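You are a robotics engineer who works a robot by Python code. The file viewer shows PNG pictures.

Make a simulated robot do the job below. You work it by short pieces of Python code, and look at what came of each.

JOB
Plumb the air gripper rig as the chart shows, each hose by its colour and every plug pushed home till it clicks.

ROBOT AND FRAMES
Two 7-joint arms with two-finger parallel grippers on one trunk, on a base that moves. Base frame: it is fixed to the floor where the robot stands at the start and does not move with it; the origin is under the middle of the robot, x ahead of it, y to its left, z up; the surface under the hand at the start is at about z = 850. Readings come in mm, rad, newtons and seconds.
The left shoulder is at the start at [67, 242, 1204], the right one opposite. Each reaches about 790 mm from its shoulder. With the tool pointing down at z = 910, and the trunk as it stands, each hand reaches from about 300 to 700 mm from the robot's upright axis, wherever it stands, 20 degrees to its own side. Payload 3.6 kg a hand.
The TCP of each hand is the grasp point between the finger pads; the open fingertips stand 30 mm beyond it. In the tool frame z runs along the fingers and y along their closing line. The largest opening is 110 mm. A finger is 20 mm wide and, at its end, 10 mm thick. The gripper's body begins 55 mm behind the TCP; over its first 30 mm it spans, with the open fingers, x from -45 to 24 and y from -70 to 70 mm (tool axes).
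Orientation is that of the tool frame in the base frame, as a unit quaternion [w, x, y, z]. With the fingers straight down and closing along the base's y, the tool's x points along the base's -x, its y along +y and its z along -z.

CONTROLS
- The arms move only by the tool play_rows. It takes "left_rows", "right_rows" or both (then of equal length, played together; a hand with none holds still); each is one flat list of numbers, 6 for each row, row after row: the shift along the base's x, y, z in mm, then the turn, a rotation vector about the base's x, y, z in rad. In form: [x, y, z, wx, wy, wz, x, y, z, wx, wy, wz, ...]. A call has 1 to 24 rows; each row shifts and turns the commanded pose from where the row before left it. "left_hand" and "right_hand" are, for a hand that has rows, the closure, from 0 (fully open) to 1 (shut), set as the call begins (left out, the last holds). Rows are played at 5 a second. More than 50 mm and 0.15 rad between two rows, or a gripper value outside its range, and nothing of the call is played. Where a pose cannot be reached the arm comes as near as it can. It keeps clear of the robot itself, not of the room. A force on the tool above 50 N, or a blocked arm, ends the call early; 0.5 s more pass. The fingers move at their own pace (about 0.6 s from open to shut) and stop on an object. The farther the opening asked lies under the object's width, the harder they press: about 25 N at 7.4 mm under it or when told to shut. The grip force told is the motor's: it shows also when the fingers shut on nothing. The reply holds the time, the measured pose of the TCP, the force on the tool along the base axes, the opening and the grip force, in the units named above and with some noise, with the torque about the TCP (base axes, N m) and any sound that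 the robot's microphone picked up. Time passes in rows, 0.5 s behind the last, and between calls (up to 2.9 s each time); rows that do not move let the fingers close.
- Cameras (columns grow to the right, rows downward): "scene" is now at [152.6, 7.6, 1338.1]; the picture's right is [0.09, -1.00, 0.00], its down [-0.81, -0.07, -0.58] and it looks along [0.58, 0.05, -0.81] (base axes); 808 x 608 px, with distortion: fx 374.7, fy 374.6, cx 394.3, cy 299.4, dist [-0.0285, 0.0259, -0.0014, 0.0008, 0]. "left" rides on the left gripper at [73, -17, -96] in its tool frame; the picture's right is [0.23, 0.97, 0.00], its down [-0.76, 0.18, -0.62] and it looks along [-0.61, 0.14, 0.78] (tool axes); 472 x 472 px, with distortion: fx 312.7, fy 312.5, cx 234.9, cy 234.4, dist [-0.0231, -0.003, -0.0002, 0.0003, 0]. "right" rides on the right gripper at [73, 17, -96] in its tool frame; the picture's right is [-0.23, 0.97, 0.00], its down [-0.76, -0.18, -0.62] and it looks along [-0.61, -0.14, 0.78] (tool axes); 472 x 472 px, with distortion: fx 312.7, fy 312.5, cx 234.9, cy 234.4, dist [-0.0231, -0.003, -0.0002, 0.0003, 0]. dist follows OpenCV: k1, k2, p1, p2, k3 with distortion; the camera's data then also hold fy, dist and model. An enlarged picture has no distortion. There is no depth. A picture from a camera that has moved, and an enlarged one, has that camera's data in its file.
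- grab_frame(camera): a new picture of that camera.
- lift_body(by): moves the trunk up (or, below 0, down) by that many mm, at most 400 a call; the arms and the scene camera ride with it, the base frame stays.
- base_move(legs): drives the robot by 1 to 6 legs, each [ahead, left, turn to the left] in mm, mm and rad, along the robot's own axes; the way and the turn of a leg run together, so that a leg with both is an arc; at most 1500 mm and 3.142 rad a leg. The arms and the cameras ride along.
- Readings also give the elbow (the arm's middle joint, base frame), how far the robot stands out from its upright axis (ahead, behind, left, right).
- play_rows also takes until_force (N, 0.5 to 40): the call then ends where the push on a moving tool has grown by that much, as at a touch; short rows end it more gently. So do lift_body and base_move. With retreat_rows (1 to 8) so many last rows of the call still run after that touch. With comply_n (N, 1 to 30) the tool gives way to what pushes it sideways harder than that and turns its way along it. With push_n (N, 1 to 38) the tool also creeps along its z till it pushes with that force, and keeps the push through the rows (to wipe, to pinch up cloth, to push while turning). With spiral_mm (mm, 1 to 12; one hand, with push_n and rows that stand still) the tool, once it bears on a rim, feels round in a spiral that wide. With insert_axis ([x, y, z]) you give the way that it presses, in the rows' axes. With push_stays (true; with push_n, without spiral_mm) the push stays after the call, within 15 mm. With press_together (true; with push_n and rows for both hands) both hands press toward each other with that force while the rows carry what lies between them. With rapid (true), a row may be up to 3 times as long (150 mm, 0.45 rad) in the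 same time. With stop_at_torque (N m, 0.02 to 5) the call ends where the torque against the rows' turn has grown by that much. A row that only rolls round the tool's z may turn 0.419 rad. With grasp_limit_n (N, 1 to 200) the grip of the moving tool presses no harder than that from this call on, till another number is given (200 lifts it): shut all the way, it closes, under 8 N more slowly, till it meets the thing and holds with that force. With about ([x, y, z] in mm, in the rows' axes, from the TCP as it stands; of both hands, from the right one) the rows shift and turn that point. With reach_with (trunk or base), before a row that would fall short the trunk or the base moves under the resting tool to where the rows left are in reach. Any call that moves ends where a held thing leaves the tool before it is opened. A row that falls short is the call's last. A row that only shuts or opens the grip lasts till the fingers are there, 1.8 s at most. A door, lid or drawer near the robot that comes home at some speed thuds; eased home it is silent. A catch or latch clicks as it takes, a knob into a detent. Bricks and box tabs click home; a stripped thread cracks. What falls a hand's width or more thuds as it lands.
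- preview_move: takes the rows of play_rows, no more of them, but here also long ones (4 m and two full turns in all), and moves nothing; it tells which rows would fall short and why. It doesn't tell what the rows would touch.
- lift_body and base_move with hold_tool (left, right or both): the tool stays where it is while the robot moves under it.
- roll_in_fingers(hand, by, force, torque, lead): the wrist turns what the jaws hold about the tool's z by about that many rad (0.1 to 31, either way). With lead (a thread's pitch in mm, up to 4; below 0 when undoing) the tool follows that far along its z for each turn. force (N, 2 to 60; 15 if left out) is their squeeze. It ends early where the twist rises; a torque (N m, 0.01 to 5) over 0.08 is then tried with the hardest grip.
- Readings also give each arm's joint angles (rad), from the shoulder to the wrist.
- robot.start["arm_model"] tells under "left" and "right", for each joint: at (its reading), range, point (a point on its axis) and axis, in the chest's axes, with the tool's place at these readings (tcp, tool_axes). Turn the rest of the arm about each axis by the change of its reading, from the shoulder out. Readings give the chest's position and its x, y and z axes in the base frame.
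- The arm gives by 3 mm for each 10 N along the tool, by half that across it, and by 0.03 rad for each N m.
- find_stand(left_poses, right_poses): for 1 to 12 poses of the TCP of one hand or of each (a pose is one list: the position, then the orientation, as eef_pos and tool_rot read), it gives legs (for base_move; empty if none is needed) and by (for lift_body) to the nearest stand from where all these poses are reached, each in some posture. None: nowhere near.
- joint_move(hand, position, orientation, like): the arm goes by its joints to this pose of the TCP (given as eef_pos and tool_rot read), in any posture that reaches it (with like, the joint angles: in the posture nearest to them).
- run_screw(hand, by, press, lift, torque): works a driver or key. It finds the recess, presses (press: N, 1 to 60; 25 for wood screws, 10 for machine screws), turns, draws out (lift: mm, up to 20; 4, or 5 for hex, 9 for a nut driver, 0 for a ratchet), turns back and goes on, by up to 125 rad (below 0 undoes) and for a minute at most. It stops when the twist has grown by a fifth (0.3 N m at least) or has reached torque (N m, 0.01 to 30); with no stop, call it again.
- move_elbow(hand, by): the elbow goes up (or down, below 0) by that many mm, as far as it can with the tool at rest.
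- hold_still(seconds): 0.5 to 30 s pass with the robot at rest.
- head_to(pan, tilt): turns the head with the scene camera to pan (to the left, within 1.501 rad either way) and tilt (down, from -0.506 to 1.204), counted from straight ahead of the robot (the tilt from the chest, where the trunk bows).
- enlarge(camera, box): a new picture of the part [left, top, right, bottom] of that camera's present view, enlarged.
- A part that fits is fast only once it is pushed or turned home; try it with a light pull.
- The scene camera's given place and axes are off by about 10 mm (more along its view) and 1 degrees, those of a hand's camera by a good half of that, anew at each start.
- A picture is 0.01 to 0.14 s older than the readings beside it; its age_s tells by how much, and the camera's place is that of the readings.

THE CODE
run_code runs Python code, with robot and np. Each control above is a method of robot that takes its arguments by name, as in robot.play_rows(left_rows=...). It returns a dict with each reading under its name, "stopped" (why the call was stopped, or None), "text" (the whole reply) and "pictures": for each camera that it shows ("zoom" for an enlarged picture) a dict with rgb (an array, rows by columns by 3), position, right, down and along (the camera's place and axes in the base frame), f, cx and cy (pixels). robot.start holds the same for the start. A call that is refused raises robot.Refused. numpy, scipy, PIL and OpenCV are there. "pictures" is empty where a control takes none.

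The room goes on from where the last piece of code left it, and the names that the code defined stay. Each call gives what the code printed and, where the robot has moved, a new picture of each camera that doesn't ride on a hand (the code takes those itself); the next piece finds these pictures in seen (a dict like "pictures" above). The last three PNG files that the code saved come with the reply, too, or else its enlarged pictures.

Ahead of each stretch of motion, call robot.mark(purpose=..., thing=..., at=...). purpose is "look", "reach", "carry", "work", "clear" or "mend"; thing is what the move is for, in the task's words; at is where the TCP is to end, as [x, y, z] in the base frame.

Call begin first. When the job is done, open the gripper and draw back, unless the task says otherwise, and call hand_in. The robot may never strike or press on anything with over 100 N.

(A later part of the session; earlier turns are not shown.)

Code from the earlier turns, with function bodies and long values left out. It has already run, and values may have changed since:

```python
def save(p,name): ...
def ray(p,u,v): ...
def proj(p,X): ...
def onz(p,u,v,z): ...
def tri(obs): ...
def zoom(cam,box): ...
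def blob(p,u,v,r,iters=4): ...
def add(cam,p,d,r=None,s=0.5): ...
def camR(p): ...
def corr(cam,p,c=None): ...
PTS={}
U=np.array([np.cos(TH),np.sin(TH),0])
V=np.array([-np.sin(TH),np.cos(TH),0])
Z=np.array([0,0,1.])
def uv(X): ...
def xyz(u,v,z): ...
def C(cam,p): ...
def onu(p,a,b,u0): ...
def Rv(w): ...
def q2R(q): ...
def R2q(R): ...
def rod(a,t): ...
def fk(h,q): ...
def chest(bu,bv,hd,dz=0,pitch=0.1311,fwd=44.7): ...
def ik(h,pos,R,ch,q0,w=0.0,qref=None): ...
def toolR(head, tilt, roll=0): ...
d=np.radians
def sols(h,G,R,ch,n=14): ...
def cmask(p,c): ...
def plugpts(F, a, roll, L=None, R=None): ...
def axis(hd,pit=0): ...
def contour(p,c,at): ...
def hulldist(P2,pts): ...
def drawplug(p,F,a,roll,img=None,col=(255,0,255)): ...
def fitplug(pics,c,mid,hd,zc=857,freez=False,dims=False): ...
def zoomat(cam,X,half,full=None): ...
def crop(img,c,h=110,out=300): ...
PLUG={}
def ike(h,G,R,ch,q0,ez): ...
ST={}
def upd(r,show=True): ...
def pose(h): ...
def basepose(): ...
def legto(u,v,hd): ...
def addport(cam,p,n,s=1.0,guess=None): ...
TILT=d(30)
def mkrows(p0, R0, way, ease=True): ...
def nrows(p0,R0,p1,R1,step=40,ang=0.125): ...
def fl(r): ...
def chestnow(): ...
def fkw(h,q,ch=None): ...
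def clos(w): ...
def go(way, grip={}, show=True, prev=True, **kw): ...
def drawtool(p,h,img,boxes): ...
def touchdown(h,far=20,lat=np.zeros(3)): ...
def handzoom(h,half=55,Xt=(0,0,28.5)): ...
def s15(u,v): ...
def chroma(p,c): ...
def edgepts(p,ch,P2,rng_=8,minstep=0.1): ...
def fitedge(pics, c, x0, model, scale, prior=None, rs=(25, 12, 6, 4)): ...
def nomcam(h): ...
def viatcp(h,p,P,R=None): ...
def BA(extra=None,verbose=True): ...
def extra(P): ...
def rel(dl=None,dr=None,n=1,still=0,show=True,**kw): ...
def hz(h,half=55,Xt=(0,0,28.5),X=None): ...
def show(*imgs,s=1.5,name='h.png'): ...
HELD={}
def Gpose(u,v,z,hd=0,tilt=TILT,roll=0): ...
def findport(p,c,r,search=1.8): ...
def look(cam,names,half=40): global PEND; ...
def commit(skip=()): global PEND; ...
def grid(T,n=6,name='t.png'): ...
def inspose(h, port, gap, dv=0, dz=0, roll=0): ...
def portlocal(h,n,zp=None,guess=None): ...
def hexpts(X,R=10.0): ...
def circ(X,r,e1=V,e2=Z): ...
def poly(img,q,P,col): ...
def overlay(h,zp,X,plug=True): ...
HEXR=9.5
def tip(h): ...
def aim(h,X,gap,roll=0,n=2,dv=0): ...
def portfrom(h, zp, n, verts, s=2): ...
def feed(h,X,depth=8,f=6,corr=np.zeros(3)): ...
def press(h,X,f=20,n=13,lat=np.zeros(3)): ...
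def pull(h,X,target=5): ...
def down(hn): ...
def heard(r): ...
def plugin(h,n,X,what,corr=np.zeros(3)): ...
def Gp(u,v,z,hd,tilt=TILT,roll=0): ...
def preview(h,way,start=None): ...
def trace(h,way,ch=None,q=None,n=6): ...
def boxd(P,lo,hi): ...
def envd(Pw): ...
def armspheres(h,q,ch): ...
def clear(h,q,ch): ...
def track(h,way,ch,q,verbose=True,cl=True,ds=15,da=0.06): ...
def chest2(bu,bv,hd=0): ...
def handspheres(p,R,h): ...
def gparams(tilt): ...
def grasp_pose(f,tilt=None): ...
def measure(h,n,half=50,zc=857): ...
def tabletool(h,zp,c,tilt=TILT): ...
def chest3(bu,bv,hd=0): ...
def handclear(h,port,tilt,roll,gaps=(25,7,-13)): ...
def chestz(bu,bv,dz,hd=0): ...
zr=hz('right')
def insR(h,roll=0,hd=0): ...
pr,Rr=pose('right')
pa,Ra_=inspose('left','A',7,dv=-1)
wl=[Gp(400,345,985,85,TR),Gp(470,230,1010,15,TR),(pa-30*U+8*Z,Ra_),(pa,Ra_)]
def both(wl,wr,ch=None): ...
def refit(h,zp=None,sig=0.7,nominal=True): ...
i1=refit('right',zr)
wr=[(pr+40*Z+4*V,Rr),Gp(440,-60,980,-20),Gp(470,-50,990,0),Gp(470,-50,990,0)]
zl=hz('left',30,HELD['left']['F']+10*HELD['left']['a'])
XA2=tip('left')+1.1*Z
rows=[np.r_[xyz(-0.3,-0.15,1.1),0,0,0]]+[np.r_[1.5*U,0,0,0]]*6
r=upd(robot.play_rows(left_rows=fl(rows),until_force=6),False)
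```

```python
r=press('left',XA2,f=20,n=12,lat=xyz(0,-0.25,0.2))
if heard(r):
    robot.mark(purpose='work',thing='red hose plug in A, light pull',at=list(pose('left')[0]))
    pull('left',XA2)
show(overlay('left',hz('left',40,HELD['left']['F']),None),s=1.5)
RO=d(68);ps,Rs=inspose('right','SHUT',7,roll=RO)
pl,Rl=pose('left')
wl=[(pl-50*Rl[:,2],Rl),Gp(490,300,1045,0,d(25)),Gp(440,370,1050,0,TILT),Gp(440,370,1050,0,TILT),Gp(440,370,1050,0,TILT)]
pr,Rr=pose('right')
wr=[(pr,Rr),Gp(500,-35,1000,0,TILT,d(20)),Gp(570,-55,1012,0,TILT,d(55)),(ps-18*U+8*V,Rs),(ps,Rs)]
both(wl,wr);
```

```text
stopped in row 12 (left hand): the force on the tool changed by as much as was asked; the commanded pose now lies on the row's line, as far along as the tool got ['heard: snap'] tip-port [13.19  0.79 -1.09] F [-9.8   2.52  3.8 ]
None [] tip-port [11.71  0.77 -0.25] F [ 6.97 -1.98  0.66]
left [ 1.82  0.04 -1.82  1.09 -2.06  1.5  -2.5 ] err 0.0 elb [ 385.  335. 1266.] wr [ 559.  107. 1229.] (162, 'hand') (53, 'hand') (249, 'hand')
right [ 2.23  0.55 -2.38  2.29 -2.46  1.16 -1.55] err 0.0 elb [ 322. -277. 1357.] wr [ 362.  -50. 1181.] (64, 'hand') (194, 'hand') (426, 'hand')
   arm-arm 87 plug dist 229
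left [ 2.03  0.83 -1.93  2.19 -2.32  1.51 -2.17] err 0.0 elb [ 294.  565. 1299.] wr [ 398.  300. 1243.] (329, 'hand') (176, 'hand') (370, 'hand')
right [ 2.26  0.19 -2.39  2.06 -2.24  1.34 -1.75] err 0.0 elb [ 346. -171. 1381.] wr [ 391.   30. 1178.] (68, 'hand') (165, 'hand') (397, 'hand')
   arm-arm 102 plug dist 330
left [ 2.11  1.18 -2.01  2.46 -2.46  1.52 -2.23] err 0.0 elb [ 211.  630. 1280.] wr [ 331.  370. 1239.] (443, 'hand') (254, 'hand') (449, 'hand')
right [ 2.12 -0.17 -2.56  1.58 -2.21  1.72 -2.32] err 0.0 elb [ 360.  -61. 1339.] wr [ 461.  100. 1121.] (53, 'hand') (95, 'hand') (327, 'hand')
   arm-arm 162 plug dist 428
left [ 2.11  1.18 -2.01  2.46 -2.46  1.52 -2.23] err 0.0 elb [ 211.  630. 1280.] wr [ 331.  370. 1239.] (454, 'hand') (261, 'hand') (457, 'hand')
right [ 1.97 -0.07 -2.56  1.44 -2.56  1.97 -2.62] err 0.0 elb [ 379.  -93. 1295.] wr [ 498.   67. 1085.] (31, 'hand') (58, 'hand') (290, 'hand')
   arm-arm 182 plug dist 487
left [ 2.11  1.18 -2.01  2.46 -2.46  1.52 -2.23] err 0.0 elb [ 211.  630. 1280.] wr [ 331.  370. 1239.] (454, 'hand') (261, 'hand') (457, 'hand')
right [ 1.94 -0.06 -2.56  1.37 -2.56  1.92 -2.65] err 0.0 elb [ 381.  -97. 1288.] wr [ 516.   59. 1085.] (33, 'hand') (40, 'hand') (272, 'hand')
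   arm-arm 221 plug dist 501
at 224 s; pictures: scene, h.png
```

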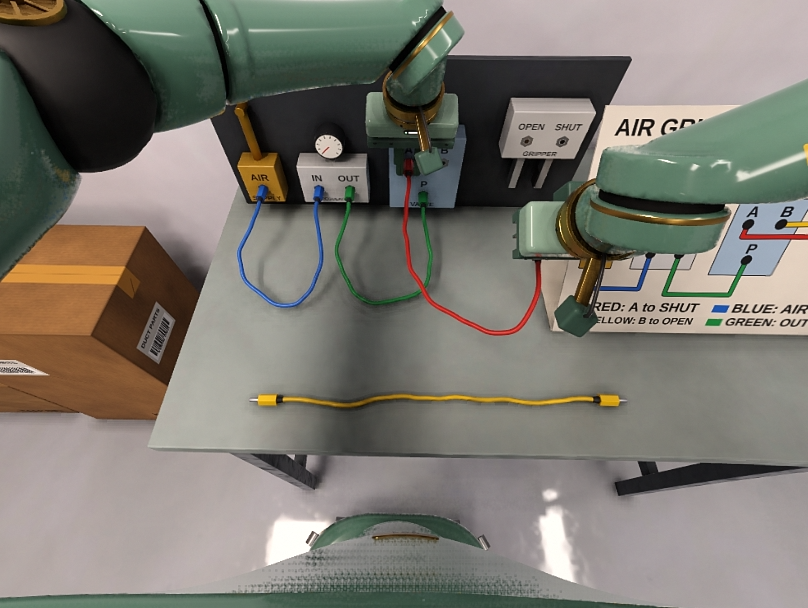

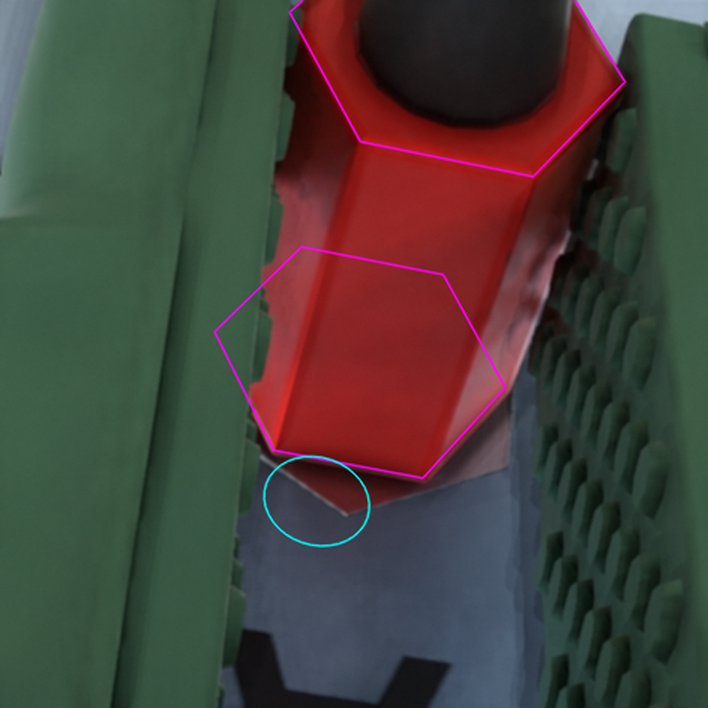

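```python
pl,Rl=pose('left')
robot.mark(purpose='clear',thing='red hose plug in A',at=list(Gp(430,400,1020,30,d(28))[0]))
go({'left':[(pl,Rl,1),(pl-45*Rl[:,2]-8*U,Rl,2)]},{'left':clos(28)},show=False)
lw=Gp(430,400,1020,30,d(28))
wl=[Gp(490,290,1030,15,d(24)),lw,lw,lw]
wr=[Gp(500,-35,1000,0,TILT,d(20)),Gp(570,-55,1012,0,TILT,d(55)),(ps-18*U+8*V,Rs,3),(ps,Rs,2)]
robot.mark(purpose='carry',thing='red hose plug to SHUT',at=list(ps))
r=go({'left':wl,'right':wr})
print('tip-port',uv(tip('right')-PTS['SHUT']),clear('right',ST['right_joint angles'],chestnow()))
zr=hz('right',30,(-20,0,41));show(overlay('right',zr,PTS['SHUT']),s=2);save(robot.grab_frame(camera='right')['pictures']['right'],'f.png')
```

```text
time_s: 229.3
left_ft_force: [-0.1, 0.8, -0.5]
left_torque: [0.0, 0.03, 0.0]
left_grip_width: 28.7
left_finger_force: 0.0
left_joint angles: [2.101, 1.051, -2.121, 2.423, -2.583, 1.751, -1.754]
right_ft_force: [-0.2, -0.3, -0.4]
right_torque: [0.03, 0.01, 0.02]
right_grip_width: 14.6
right_finger_force: 24.3
right_joint angles: [1.944, -0.068, -2.578, 1.363, -2.539, 1.908, -2.639]
left joints allow a turn about the tool's z of: [1.396, -5.061]
right joints allow a turn about the tool's z of: [5.76, -0.349]
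robot x, y, heading: [-19.7, 110.4, 0.321]
stands out: [619.0, 295.0, 570.0, 301.0]
left tcp uv [ 417.05  395.16 1046.  ] elbow [ 241.  612. 1292.]
right tcp uv [ 611.04  -93.77 1022.8 ] elbow [ 378.  -92. 1290.]
tip-port [-6.95 -0.76 -0.92] {'chart': (32, 'hand'), 'panel': (41, 'hand'), 'wall': (273, 'hand')}
at 229 s; pictures: scene, h.png, f.png
```

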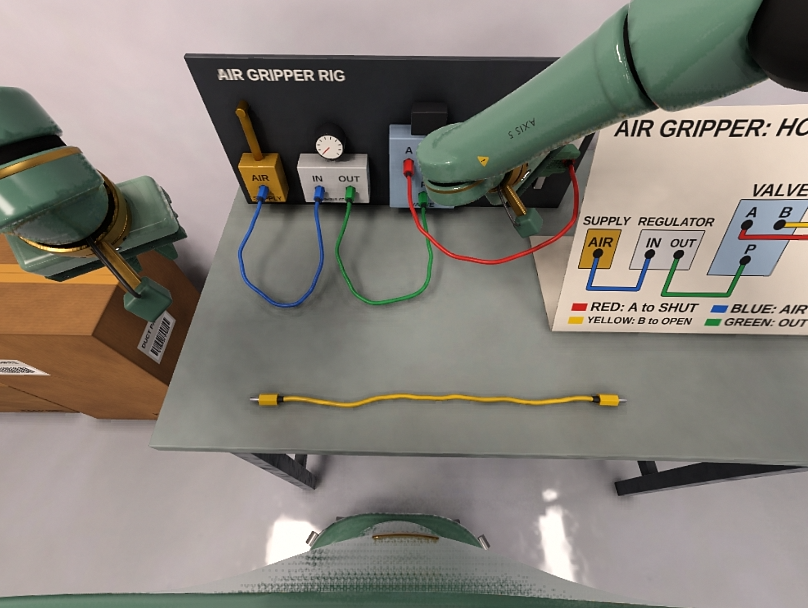

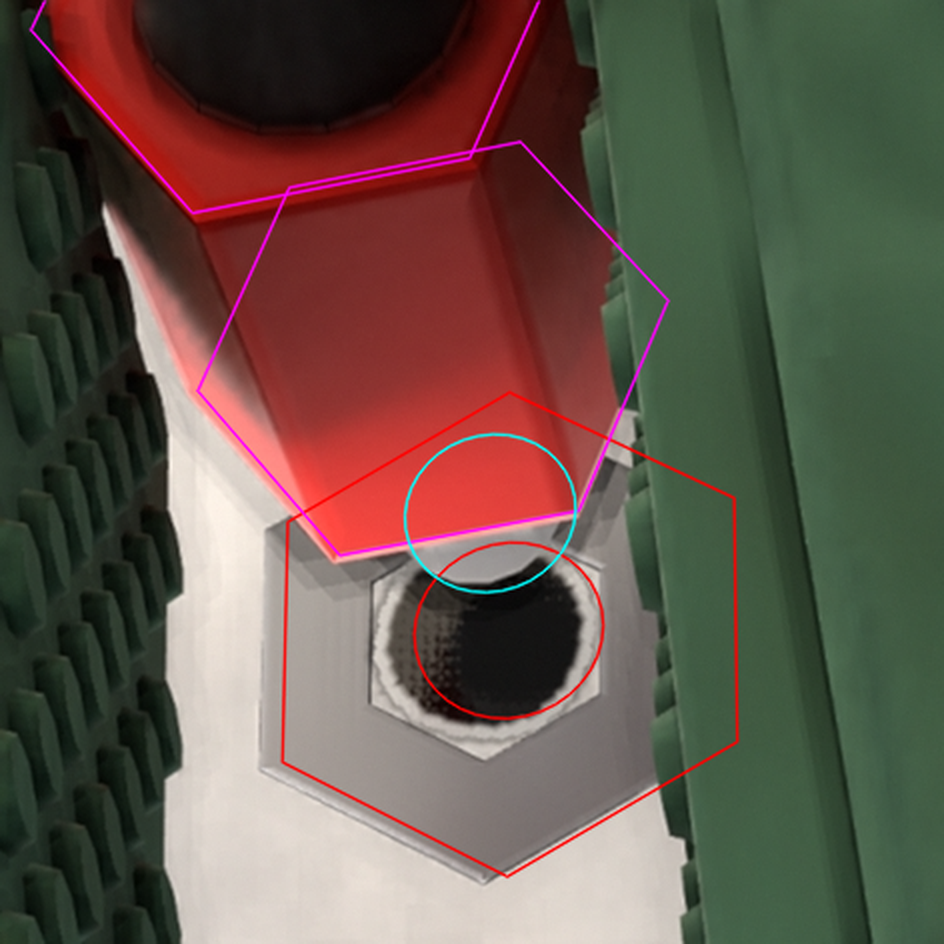

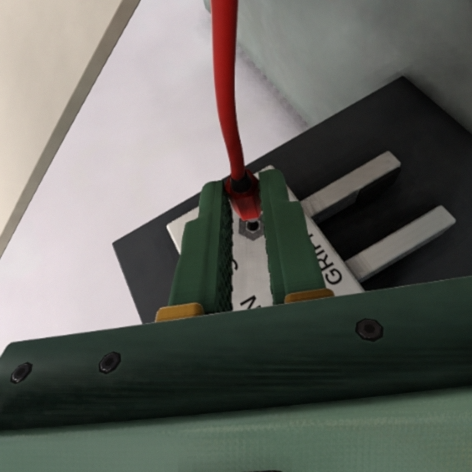

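```python
XS=portfrom('right',zr,'SHUT',{1:(484,884),0:(260,770),5:(265,523)})
upv=pose('right')[1]@HELD['right']['up']
ok=plugin('right','SHUT',XS,'red hose plug',corr=0.6*upv)
show(overlay('right',hz('right',40,(-14,0,38)),None),s=1.5);print(ST['right_joint angles'])
```

```text
spread [0.   0.25 0.11] tip-port [-6.95 -0.52 -1.73]
stopped in row 10 (right hand): the force on the tool changed by as much as was asked; the commanded pose now lies on the row's line, as far along as the tool got [] tip-port [ 5.68 -0.17  0.9 ] F [-1.64  0.44 -0.9 ]
None ['heard: snap'] tip-port [11.52  1.9  -0.06] F [-19.83  -2.57  -2.2 ]
None [] tip-port [11.83  1.68  1.02] F [ 4.68 -1.99 -2.45]
[1.92, -0.065, -2.559, 1.281, -2.557, 1.883, -2.686]
at 237 s; pictures: scene, h.png
```

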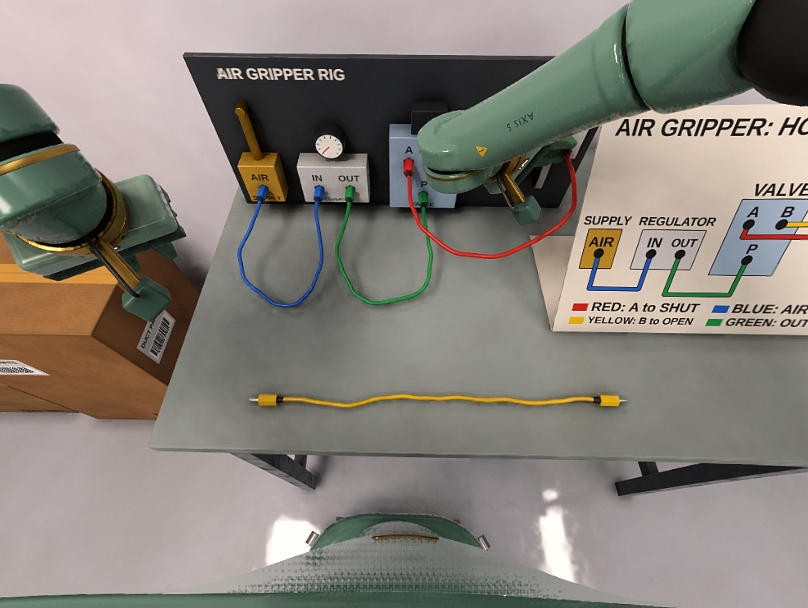

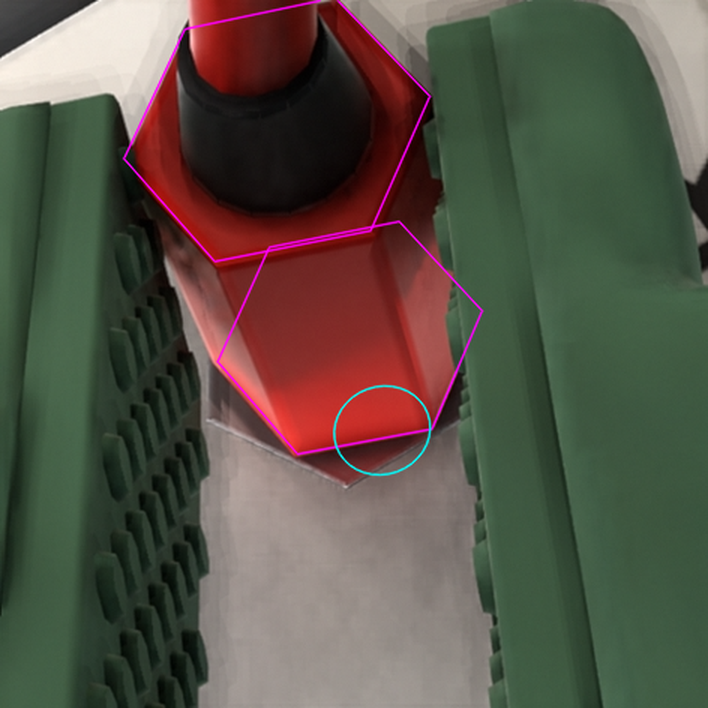

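```python
S15=seen['scene'];s15=C('scene',S15)
for n,(a,b) in dict(yL=(268,400),yR=(609,400)).items():
    mid=onz(s15,a,b,857);zp=C('scene',zoomat('scene',mid,40,S15));f=fitplug([zp],'y',mid,PLUG[n]['hd']);print(n,uv(f['F']),uv(PLUG[n]['F']),np.degrees(f['hd']).round(1));f['tilt']=TILT;PLUG[n]=f
pL,RL=grasp_pose(PLUG['yL']);pR,RR=grasp_pose(PLUG['yR'])
pr,Rr=pose('right');pl,Rl=pose('left');p45=pr-45*Rr[:,2]
wl=[(pl,Rl),(pl,Rl),Gp(390,360,980,55),(pL+45*Z,RL)]
wr=[(p45,Rr),Gp(530,-30,1025,-5,TILT,d(35)),Gp(420,-90,980,-50),(pR+45*Z,RR)]
both(wl,wr)
robot.mark(purpose='clear',thing='red hose plug in SHUT',at=list(p45))
go({'right':[(pr,Rr,1),(p45,Rr,2)]},{'right':clos(28)},show=False)
robot.mark(purpose='reach',thing='yellow hose, both plugs',at=list(pR))
r=go({'left':wl[1:],'right':wr[1:]},show=False)
if r: show(measure('left','yL'),measure('right','yR'))
```

```text
yL [318.26 304.13 857.  ] [317.04 303.26 857.  ] 91.7
yR [ 325.29 -175.47  857.  ] [ 330.07 -174.39  857.  ] -91.0
left [ 2.11  1.05 -2.12  2.41 -2.57  1.75 -1.76] err 0.0 elb [ 240.  612. 1290.] wr [ 342.  351. 1214.] (458, 'hand') (255, 'hand') (451, 'hand')
right [ 1.97 -0.13 -2.53  1.33 -2.52  1.96 -2.7 ] err 0.0 elb [ 375.  -72. 1295.] wr [ 510.   95. 1102.] (52, 'hand') (44, 'hand') (276, 'hand')
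   arm-arm 203 plug dist 490
left [ 2.11  1.05 -2.12  2.41 -2.57  1.75 -1.76] err 0.0 elb [ 240.  612. 1290.] wr [ 342.  351. 1214.] (458, 'hand') (255, 'hand') (451, 'hand')
right [ 2.04  0.16 -2.15  1.79 -2.47  1.95 -2.26] err 0.0 elb [ 371. -155. 1326.] wr [ 431.   88. 1180.] (67, 'hand') (121, 'hand') (347, 'hand')
   arm-arm 184 plug dist 422
left [ 1.91  0.72 -2.07  2.4  -2.65  2.05 -1.18] err 0.0 elb [ 321.  540. 1275.] wr [ 327.  271. 1169.] (373, 'hand') (273, 'hand') (469, 'hand')
right [ 1.83  0.59 -1.96  2.26 -2.67  2.09 -1.29] err 0.0 elb [ 347. -281. 1261.] wr [ 350.   -6. 1169.] (83, 'hand') (200, 'hand') (429, 'hand')
   arm-arm 158 plug dist 428
left [ 1.52  0.42 -1.92  2.17 -2.63  2.3  -0.56] err 0.0 elb [ 364.  457. 1174.] wr [ 322.  182. 1092.] (275, 'hand') (280, 'upper') (467, 'upper')
right [ 1.55  0.76 -1.98  2.3  -2.76  2.25 -0.74] err 0.0 elb [ 314. -327. 1188.] wr [ 327.  -54. 1092.] (96, 'hand') (266, 'hand') (498, 'hand')
   arm-arm 123 plug dist 426
yL F [318.91 305.73 857.  ] moved [0.64 1.6  0.  ] hd 91.8 err 0.36 198
yR F [ 326.1  -176.25  857.  ] moved [ 0.82 -0.78  0.  ] hd -90.9 err 0.49 164
at 242 s; pictures: scene, h.png
```

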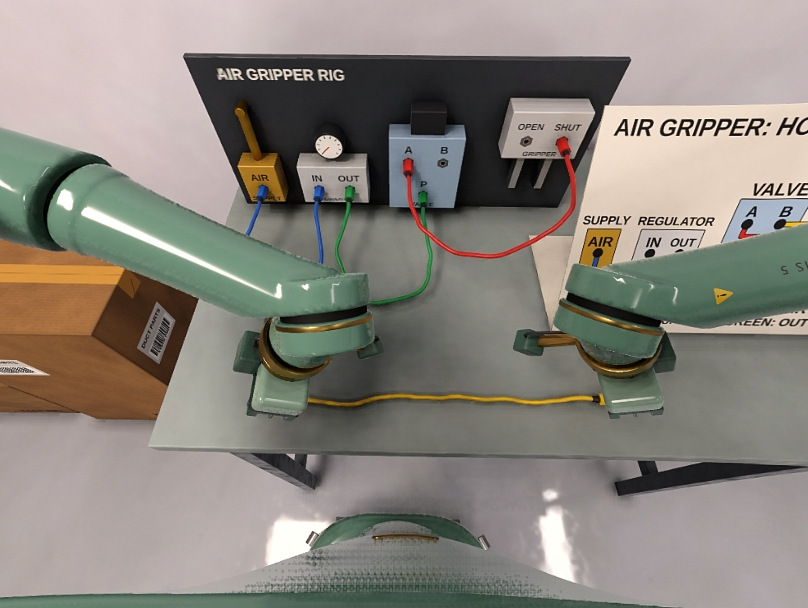

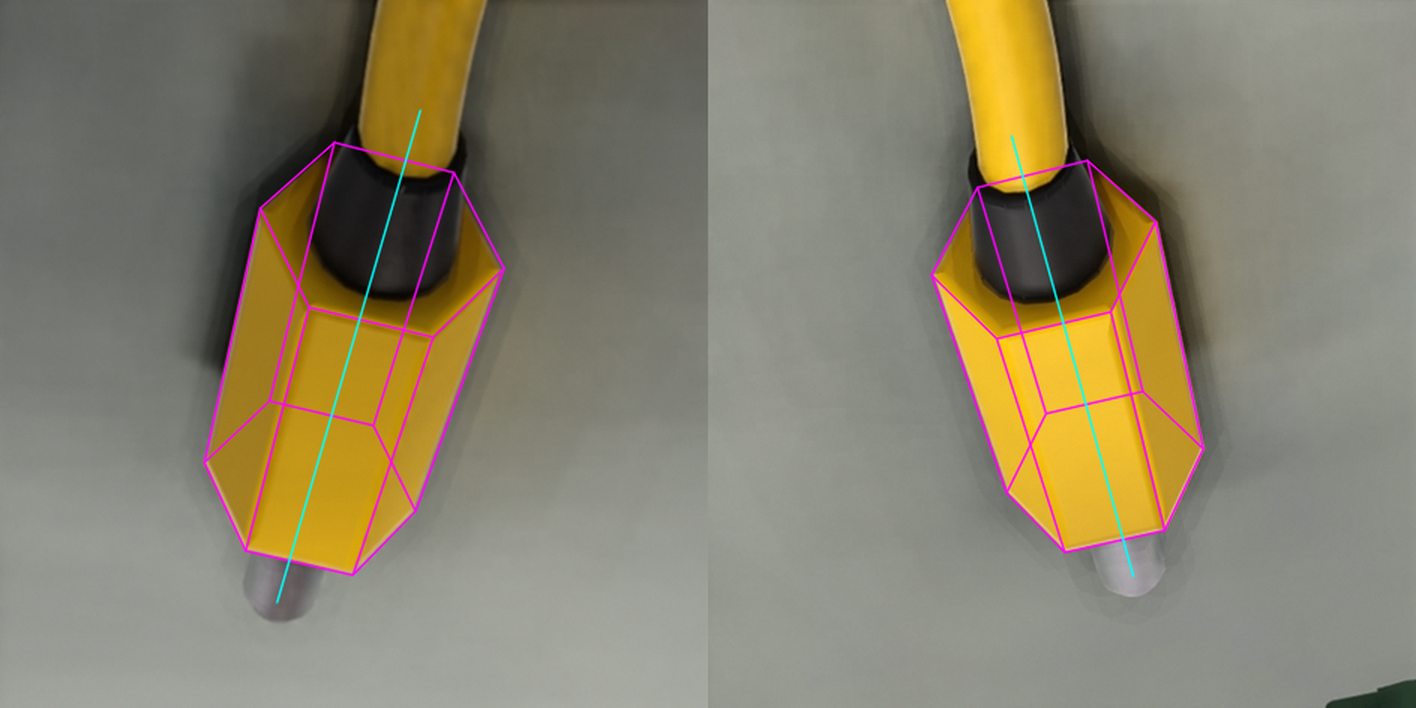

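```python
pL,RL=grasp_pose(PLUG['yL']);pR,RR=grasp_pose(PLUG['yR'])
go({'left':[(pL+12*Z,RL)],'right':[(pR+12*Z,RR)]},step=20,show=False)
measure('left','yL',55);measure('right','yR',55)
for h,n in(('left','yL'),('right','yR')): print(uv(grasp_pose(PLUG[n])[0]-pose(h)[0]))
down([('left','yL'),('right','yR')])
```

```text
yL F [318.23 303.33 857.  ] moved [-0.68 -2.4   0.  ] hd 92.0 err 0.44 183
yR F [ 326.4 -173.4  857. ] moved [0.3  2.85 0.  ] hd -91.2 err 0.3 162
[  0.3   -2.65 -11.72]
[  0.26   2.19 -11.22]
None
yL F [318.12 303.24 857.  ] moved [-0.11 -0.09  0.  ] hd 91.9 err 0.31 201
left to go [-0.83  0.55 -0.42] F [-0.5, 0.0, 0.3]
yR F [ 326.65 -176.3   857.  ] moved [ 0.25 -2.9   0.  ] hd -90.0 err 0.48 142
right to go [-0.59 -3.48 -2.52] F [-0.2, 1.1, -1.0]
at 244 s; pictures: scene, h.png
```

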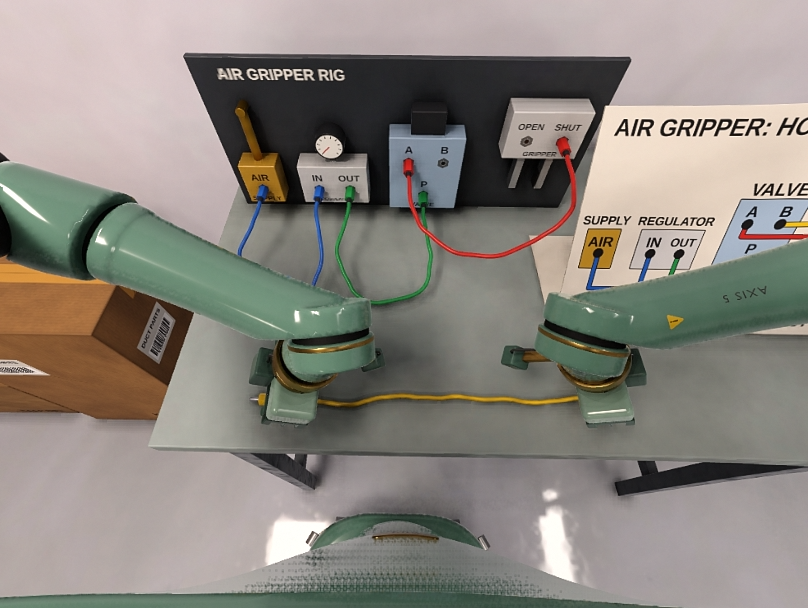

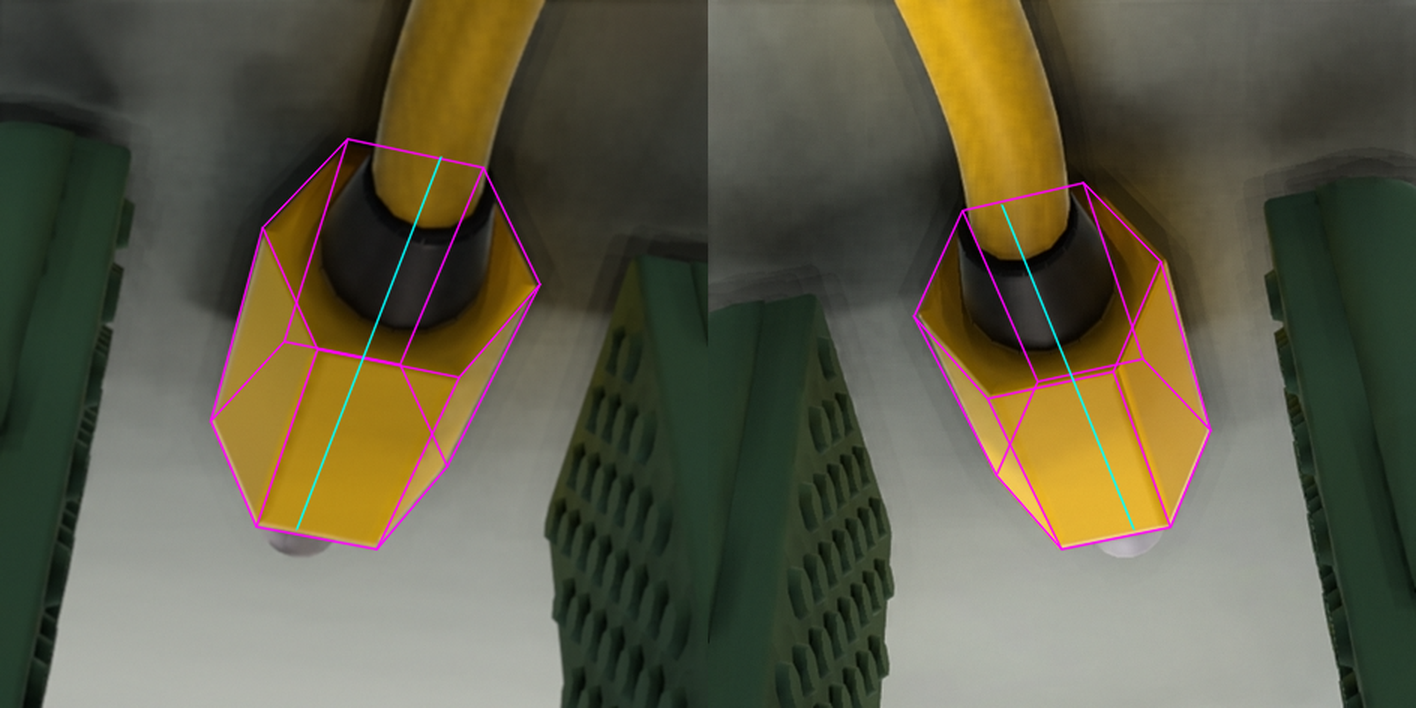

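```python
rel(None,xyz(-0.2,-1.4,-1.1),still=2,show=False,until_force=2.5);print(ST['stopped'],ST['right_ft_force'],uv(pose('right')[0]))
r=rel([0,0,0],[0,0,0],n=2,left_hand=1.0,right_hand=1.0,show=False);print(ST['left_grip_width'],ST['right_grip_width'],ST['left_mean force'],ST['right_mean force'])
for h in('left','right'): HELD[h]=dict(c='y',tilt=TILT)
i1=refit('left',sig=0.4);i2=refit('right',sig=0.4);show(i1,i2,s=1.5,name='g.png')
pl,Rl=pose('left');pr,Rr=pose('right')
pa,Ra_=inspose('left','B',7,dv=-1)
wl=[(pl+40*Z-6*V+10*U,Rl),Gp(460,170,1000,20),(pa-35*U+14*Z,Ra_),(pa,Ra_)]
wr=[(pr+40*Z+6*V+10*U,Rr),Gp(430,-125,990,-25),Gp(455,-100,1015,-5),Gp(455,-100,1015,-5)]
both(wl,wr);
```

```text
None [0.0, -0.1, 0.8] [ 326.91 -147.32  882.8 ]
14.4 14.6 [-0.18, 0.21, 0.16] [-0.05, -0.08, 0.17]
left F [-10.51  -0.38  34.28] prior [-10.43   0.    35.45] 0.44 115
right F [-9.93  0.04 34.67] prior [-10.43   0.    35.45] 0.43 99
left [ 1.59  0.37 -2.    2.11 -2.51  2.16 -0.49] err 0.0 elb [ 371.  441. 1192.] wr [ 332.  174. 1087.] (262, 'hand') (274, 'upper') (459, 'upper')
right [ 1.63  0.7  -2.07  2.24 -2.65  2.13 -0.65] err 0.0 elb [ 328. -311. 1203.] wr [ 339.  -46. 1087.] (89, 'hand') (266, 'hand') (498, 'hand')
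   arm-arm 111 plug dist 411
left [ 1.95  0.23 -1.97  2.05 -2.47  1.74 -1.46] err 0.0 elb [ 375.  398. 1303.] wr [ 357.  133. 1189.] (238, 'hand') (231, 'hand') (427, 'hand')
right [ 2.04  0.82 -2.18  2.42 -2.66  1.69 -1.53] err 0.0 elb [ 296. -341. 1296.] wr [ 331.  -79. 1179.] (79, 'hand') (223, 'hand') (455, 'hand')
   arm-arm 68 plug dist 286
left [ 1.79 -0.04 -1.91  1.31 -2.31  1.39 -2.04] err 0.0 elb [ 383.  313. 1256.] wr [ 484.   53. 1177.] (108, 'hand') (95, 'hand') (304, 'hand')
right [ 2.1   0.87 -2.15  2.38 -2.54  1.47 -1.85] err 0.0 elb [ 280. -354. 1305.] wr [ 346.  -91. 1204.] (82, 'hand') (207, 'hand') (439, 'hand')
   arm-arm 64 plug dist 207
left [ 1.73 -0.09 -1.91  1.11 -2.27  1.33 -2.16] err 0.0 elb [ 382.  297. 1237.] wr [ 519.   53. 1163.] (108, 'hand') (68, 'hand') (269, 'hand')
right [ 2.1   0.87 -2.15  2.38 -2.54  1.47 -1.85] err 0.0 elb [ 280. -354. 1305.] wr [ 346.  -91. 1204.] (82, 'hand') (207, 'hand') (439, 'hand')
   arm-arm 67 plug dist 234
at 246 s; pictures: scene, g.png
```

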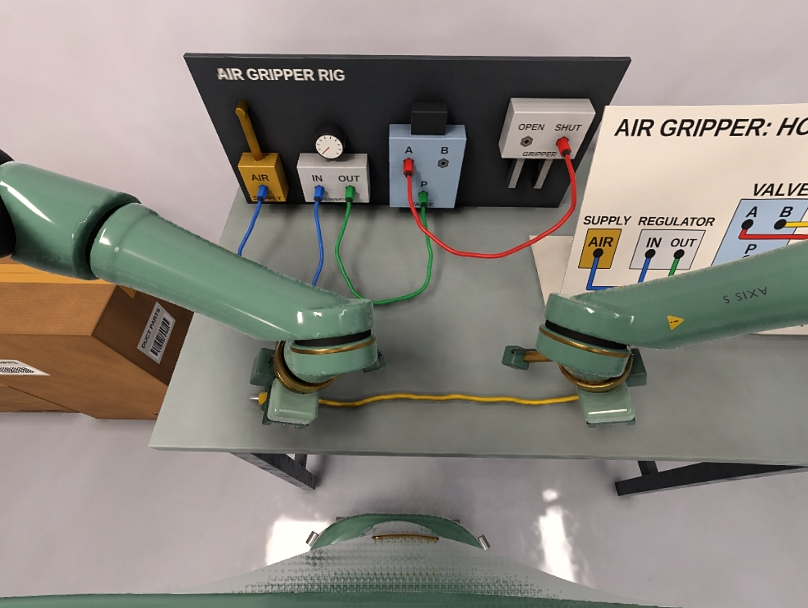

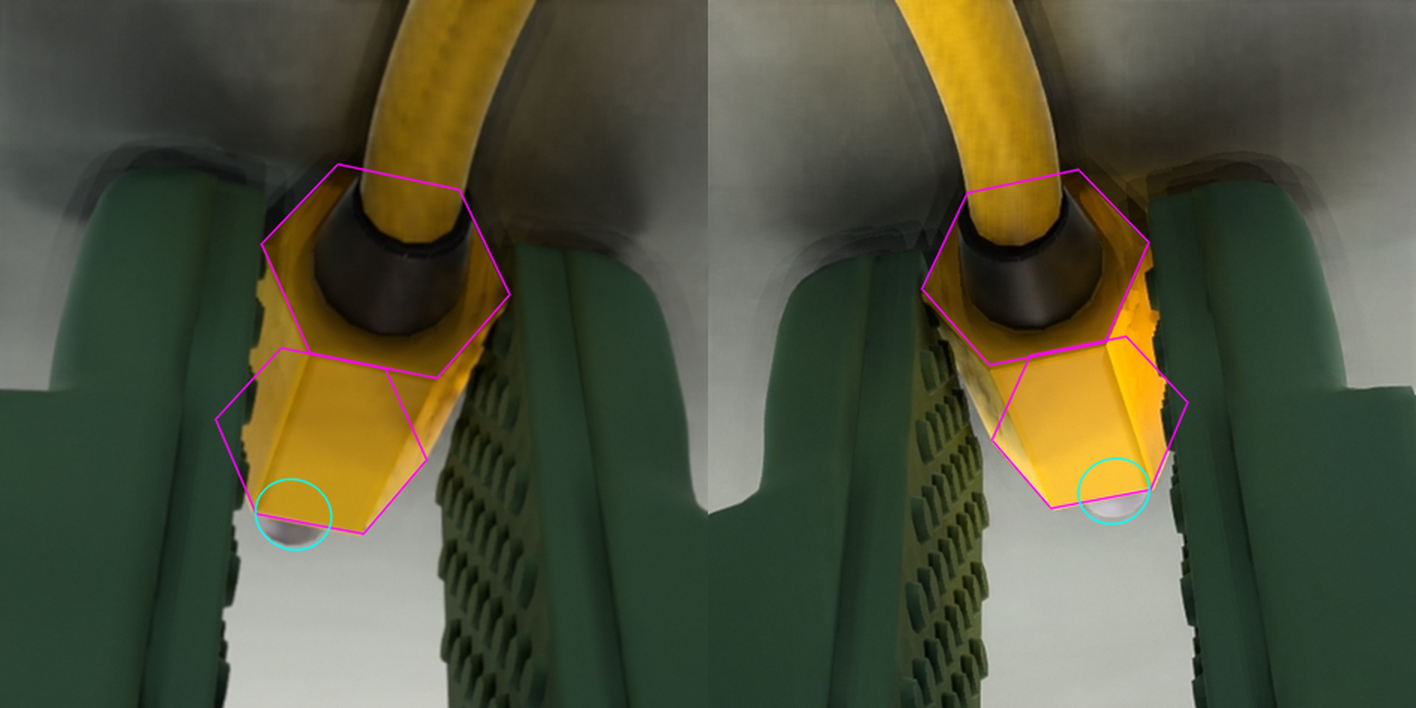

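```python
for h in('left','right'):
    ry=HELD[h]['F']-nomcam(h)[0];HELD[h]['F']=HELD[h]['F']+1.7*ry/np.linalg.norm(ry)
pa,Ra_=inspose('left','B',7,dv=-1)
wl=[(pl+40*Z-6*V+10*U,Rl,2),Gp(460,170,1005,20),(pa-35*U+14*Z,Ra_),(pa,Ra_,2)]
robot.mark(purpose='carry',thing='yellow hose plug to B',at=list(pa))
r=go({'left':wl,'right':wr},show=False)
print('tip-port',uv(tip('left')-PTS['B']),ST['left_ft_force'])
zl=hz('left',30,(-20,0,41));show(overlay('left',zl,PTS['B']),s=2)
```

```text
tip-port [-7.51 -1.32  0.27] [-0.4, -0.4, -0.7]
at 250 s; pictures: scene, h.png
```

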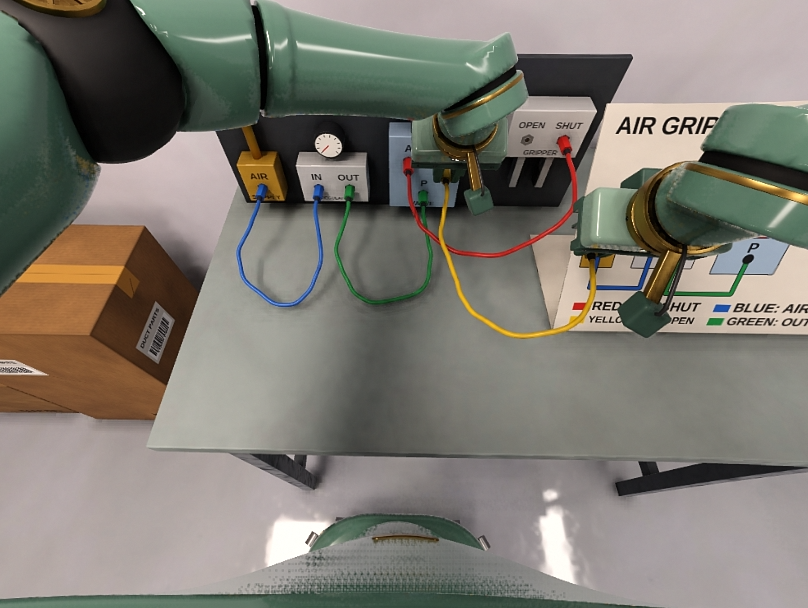

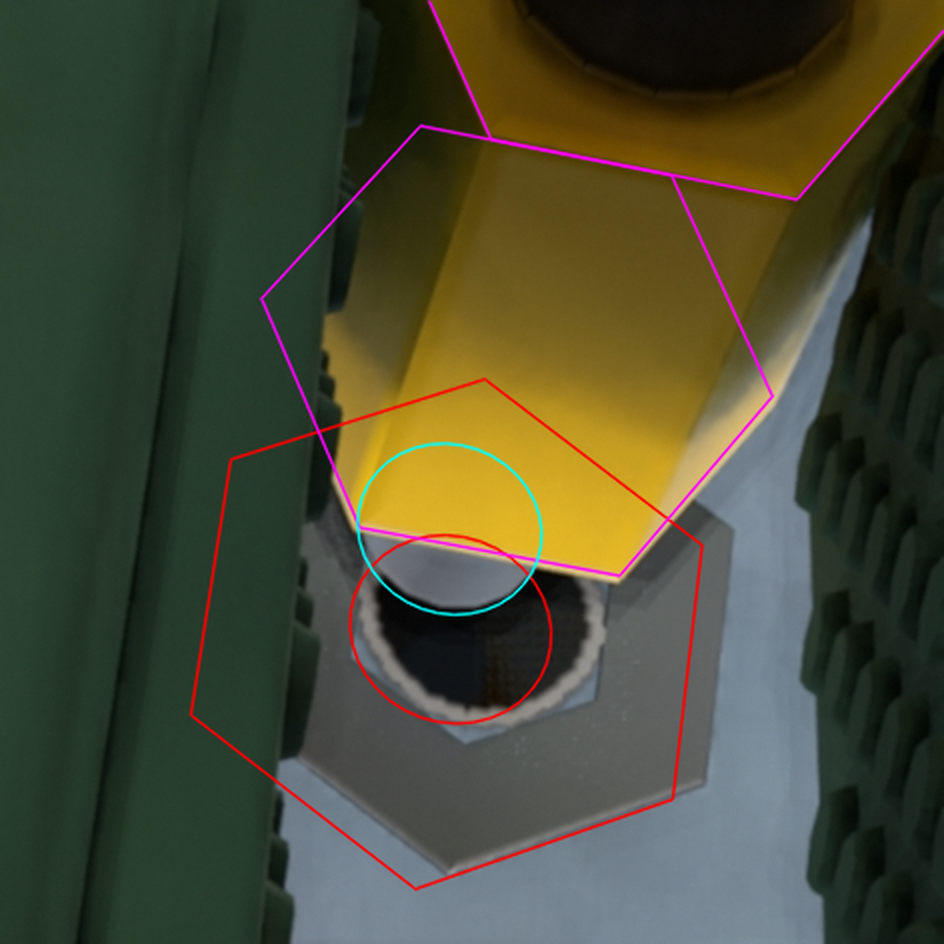

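```python
XB=portfrom('left',zl,'B',{0:(447,874),1:(705,785),2:(734,530)})
ok=plugin('left','B',XB,'yellow hose plug',corr=0.6*Z)
show(overlay('left',hz('left',40,(-14,0,38)),None),s=1.5)
RO=d(32);po,Ro=inspose('right','OPEN',7,roll=RO)
pl,Rl=pose('left');pr,Rr=pose('right');lw=Gp(440,350,1050,0)
wl=[(pl-45*Rl[:,2],Rl),Gp(500,260,1045,0),lw,lw,lw]
wr=[(pr,Rr),Gp(465,-75,1018,-2,TILT,d(8)),Gp(560,-45,1022,0,TILT,d(28)),(po-18*U+4*V+2*Z,Ro),(po,Ro)]
both(wl,wr);
```

```text
spread [0.   0.07 0.07] tip-port [-7.51 -2.35  0.99]
None [] tip-port [ 5.2  -0.85  1.72] F [-5.91 -0.98  0.  ]
None ['heard: snap'] tip-port [11.41 -1.14  1.23] F [-23.09   3.15   1.5 ]
None [] tip-port [11.78 -0.89  3.36] F [ 2.65 -2.72  0.47]
left [ 1.82 -0.06 -1.87  1.18 -2.25  1.4  -2.19] err 0.0 elb [ 382.  305. 1264.] wr [ 513.   53. 1205.] (108, 'hand') (76, 'hand') (274, 'hand')
right [ 2.1   0.87 -2.14  2.39 -2.54  1.47 -1.85] err 0.0 elb [ 281. -354. 1306.] wr [ 347.  -91. 1206.] (83, 'hand') (207, 'hand') (439, 'hand')
   arm-arm 69 plug dist 227
left [ 2.05  0.69 -1.98  2.18 -2.4   1.47 -1.98] err 0.0 elb [ 319.  529. 1313.] wr [ 391.  260. 1234.] (285, 'hand') (176, 'hand') (372, 'hand')
right [ 2.11  0.67 -2.14  2.31 -2.51  1.56 -1.88] err 0.0 elb [ 317. -305. 1325.] wr [ 357.  -45. 1205.] (77, 'hand') (199, 'hand') (431, 'hand')
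   arm-arm 99 plug dist 334
left [ 2.17  1.08 -2.08  2.46 -2.44  1.49 -2.12] err 0.0 elb [ 231.  615. 1299.] wr [ 331.  350. 1239.] (422, 'hand') (253, 'hand') (449, 'hand')
right [ 2.09  0.26 -2.21  1.81 -2.38  1.65 -2.2 ] err 0.0 elb [ 363. -188. 1338.] wr [ 451.   44. 1189.] (46, 'hand') (105, 'hand') (337, 'hand')
   arm-arm 204 plug dist 403
left [ 2.17  1.08 -2.08  2.46 -2.44  1.49 -2.12] err 0.0 elb [ 231.  615. 1299.] wr [ 331.  350. 1239.] (435, 'hand') (261, 'hand') (457, 'hand')
right [ 2.04  0.21 -2.26  1.6  -2.36  1.61 -2.34] err 0.0 elb [ 371. -174. 1324.] wr [ 499.   40. 1177.] (44, 'hand') (56, 'hand') (288, 'hand')
   arm-arm 212 plug dist 433
left [ 2.17  1.08 -2.08  2.46 -2.44  1.49 -2.12] err 0.0 elb [ 231.  615. 1299.] wr [ 331.  350. 1239.] (435, 'hand') (261, 'hand') (457, 'hand')
right [ 2.02  0.2  -2.26  1.51 -2.35  1.57 -2.38] err 0.0 elb [ 373. -172. 1316.] wr [ 517.   36. 1175.] (35, 'hand') (38, 'hand') (270, 'hand')
   arm-arm 226 plug dist 444
at 258 s; pictures: scene, h.png
```

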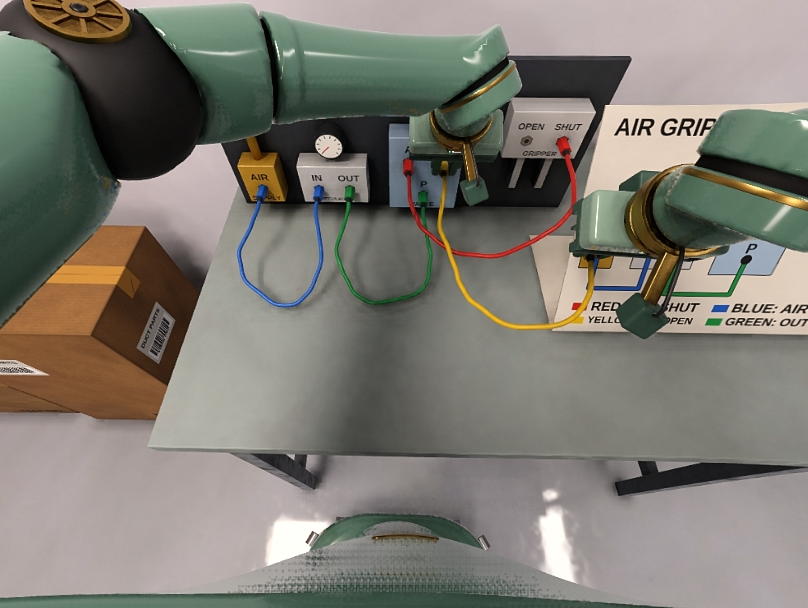

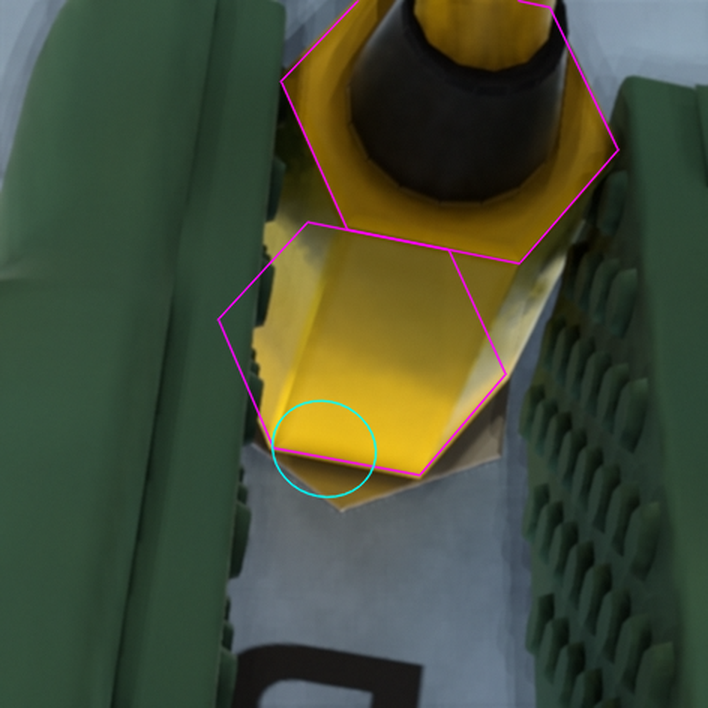

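```python
robot.mark(purpose='clear',thing='yellow hose plug in B',at=list(lw[0]))
go({'left':[(pl,Rl,1),(pl-45*Rl[:,2],Rl,2)]},{'left':clos(28)},show=False)
robot.mark(purpose='carry',thing='yellow hose plug to OPEN',at=list(po))
wr2=[wr[1],wr[2],(*wr[3],2),(*wr[4],2)]
r=go({'left':wl[1:],'right':wr2},show=False)
print('tip-port',uv(tip('right')-PTS['OPEN']),ST['right_ft_force'],clear('right',ST['right_joint angles'],chestnow()))
zr=hz('right',30,(-20,0,41));show(overlay('right',zr,PTS['OPEN']),s=2)
print((proj(C('right',zr),hexpts(PTS['OPEN'],HEXR))*2).round())
```

```text
tip-port [-5.44  0.53 -0.84] [-0.5, -0.3, -0.7] {'chart': (34, 'hand'), 'panel': (37, 'hand'), 'wall': (269, 'hand')}
[[376. 823.]
 [643. 785.]
 [750. 552.]
 [592. 365.]
 [334. 404.]
 [225. 629.]]
at 263 s; pictures: scene, h.png
```

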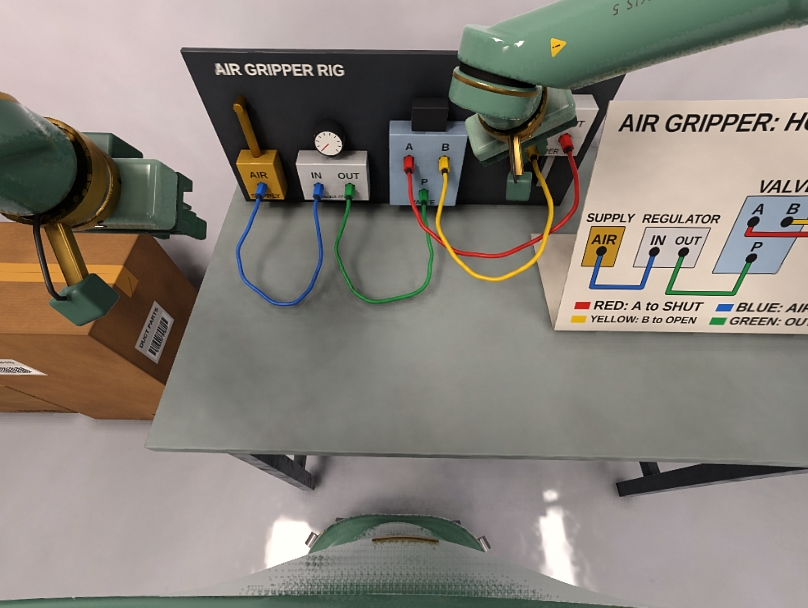

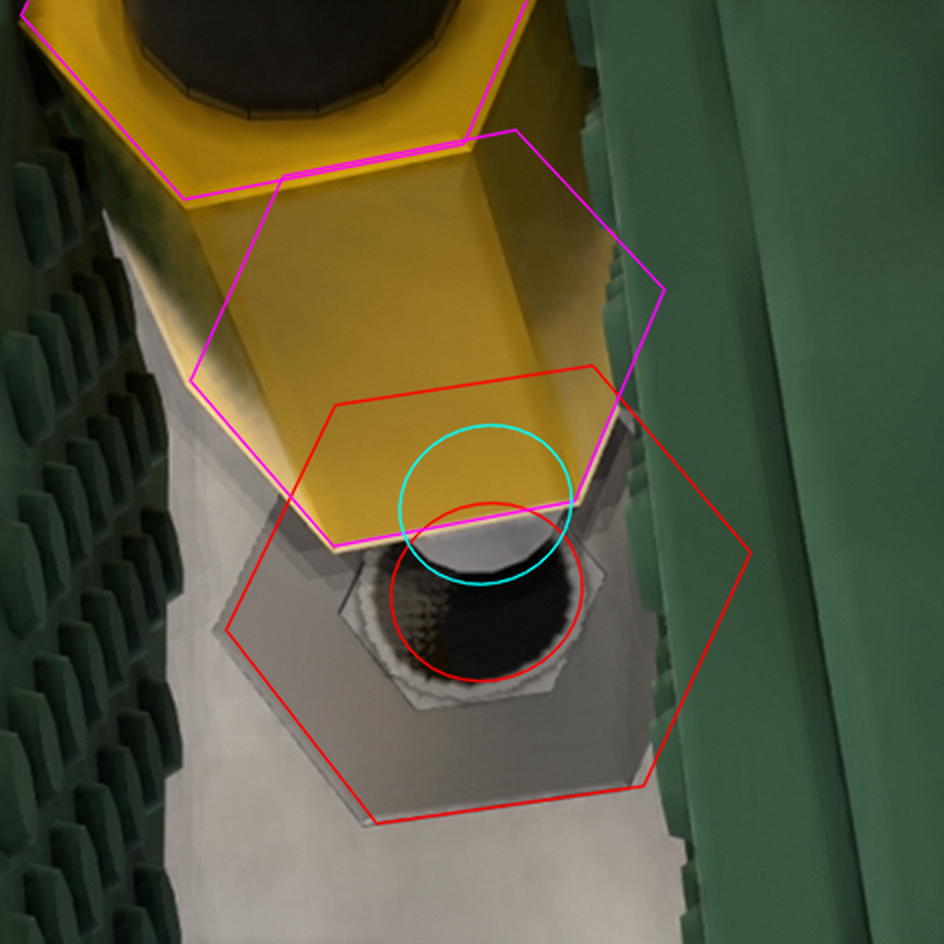

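```python
XN=portfrom('right',zr,'OPEN',{0:(364,826),1:(631,788),5:(213,631)})
upv=pose('right')[1]@HELD['right']['up']
XN=XN+1.3*U
ok=plugin('right','OPEN',XN,'yellow hose plug',corr=0.15*upv)
show(overlay('right',hz('right',40,(-14,0,38)),None),s=1.5)
```

```text
spread [0.   0.04 0.03] tip-port [-5.44  0.91 -1.08]
stopped in row 10 (right hand): the force on the tool changed by as much as was asked; the commanded pose now lies on the row's line, as far along as the tool got [] tip-port [ 5.63  0.06 -0.08] F [-1.14  0.06  1.9 ]
None ['heard: snap'] tip-port [10.69  0.98  0.55] F [-19.86  -0.14  -1.6 ]
None [] tip-port [ 9.91  0.35 -0.84] F [ 2.89 -0.34 -1.48]
at 271 s; pictures: scene, h.png
```

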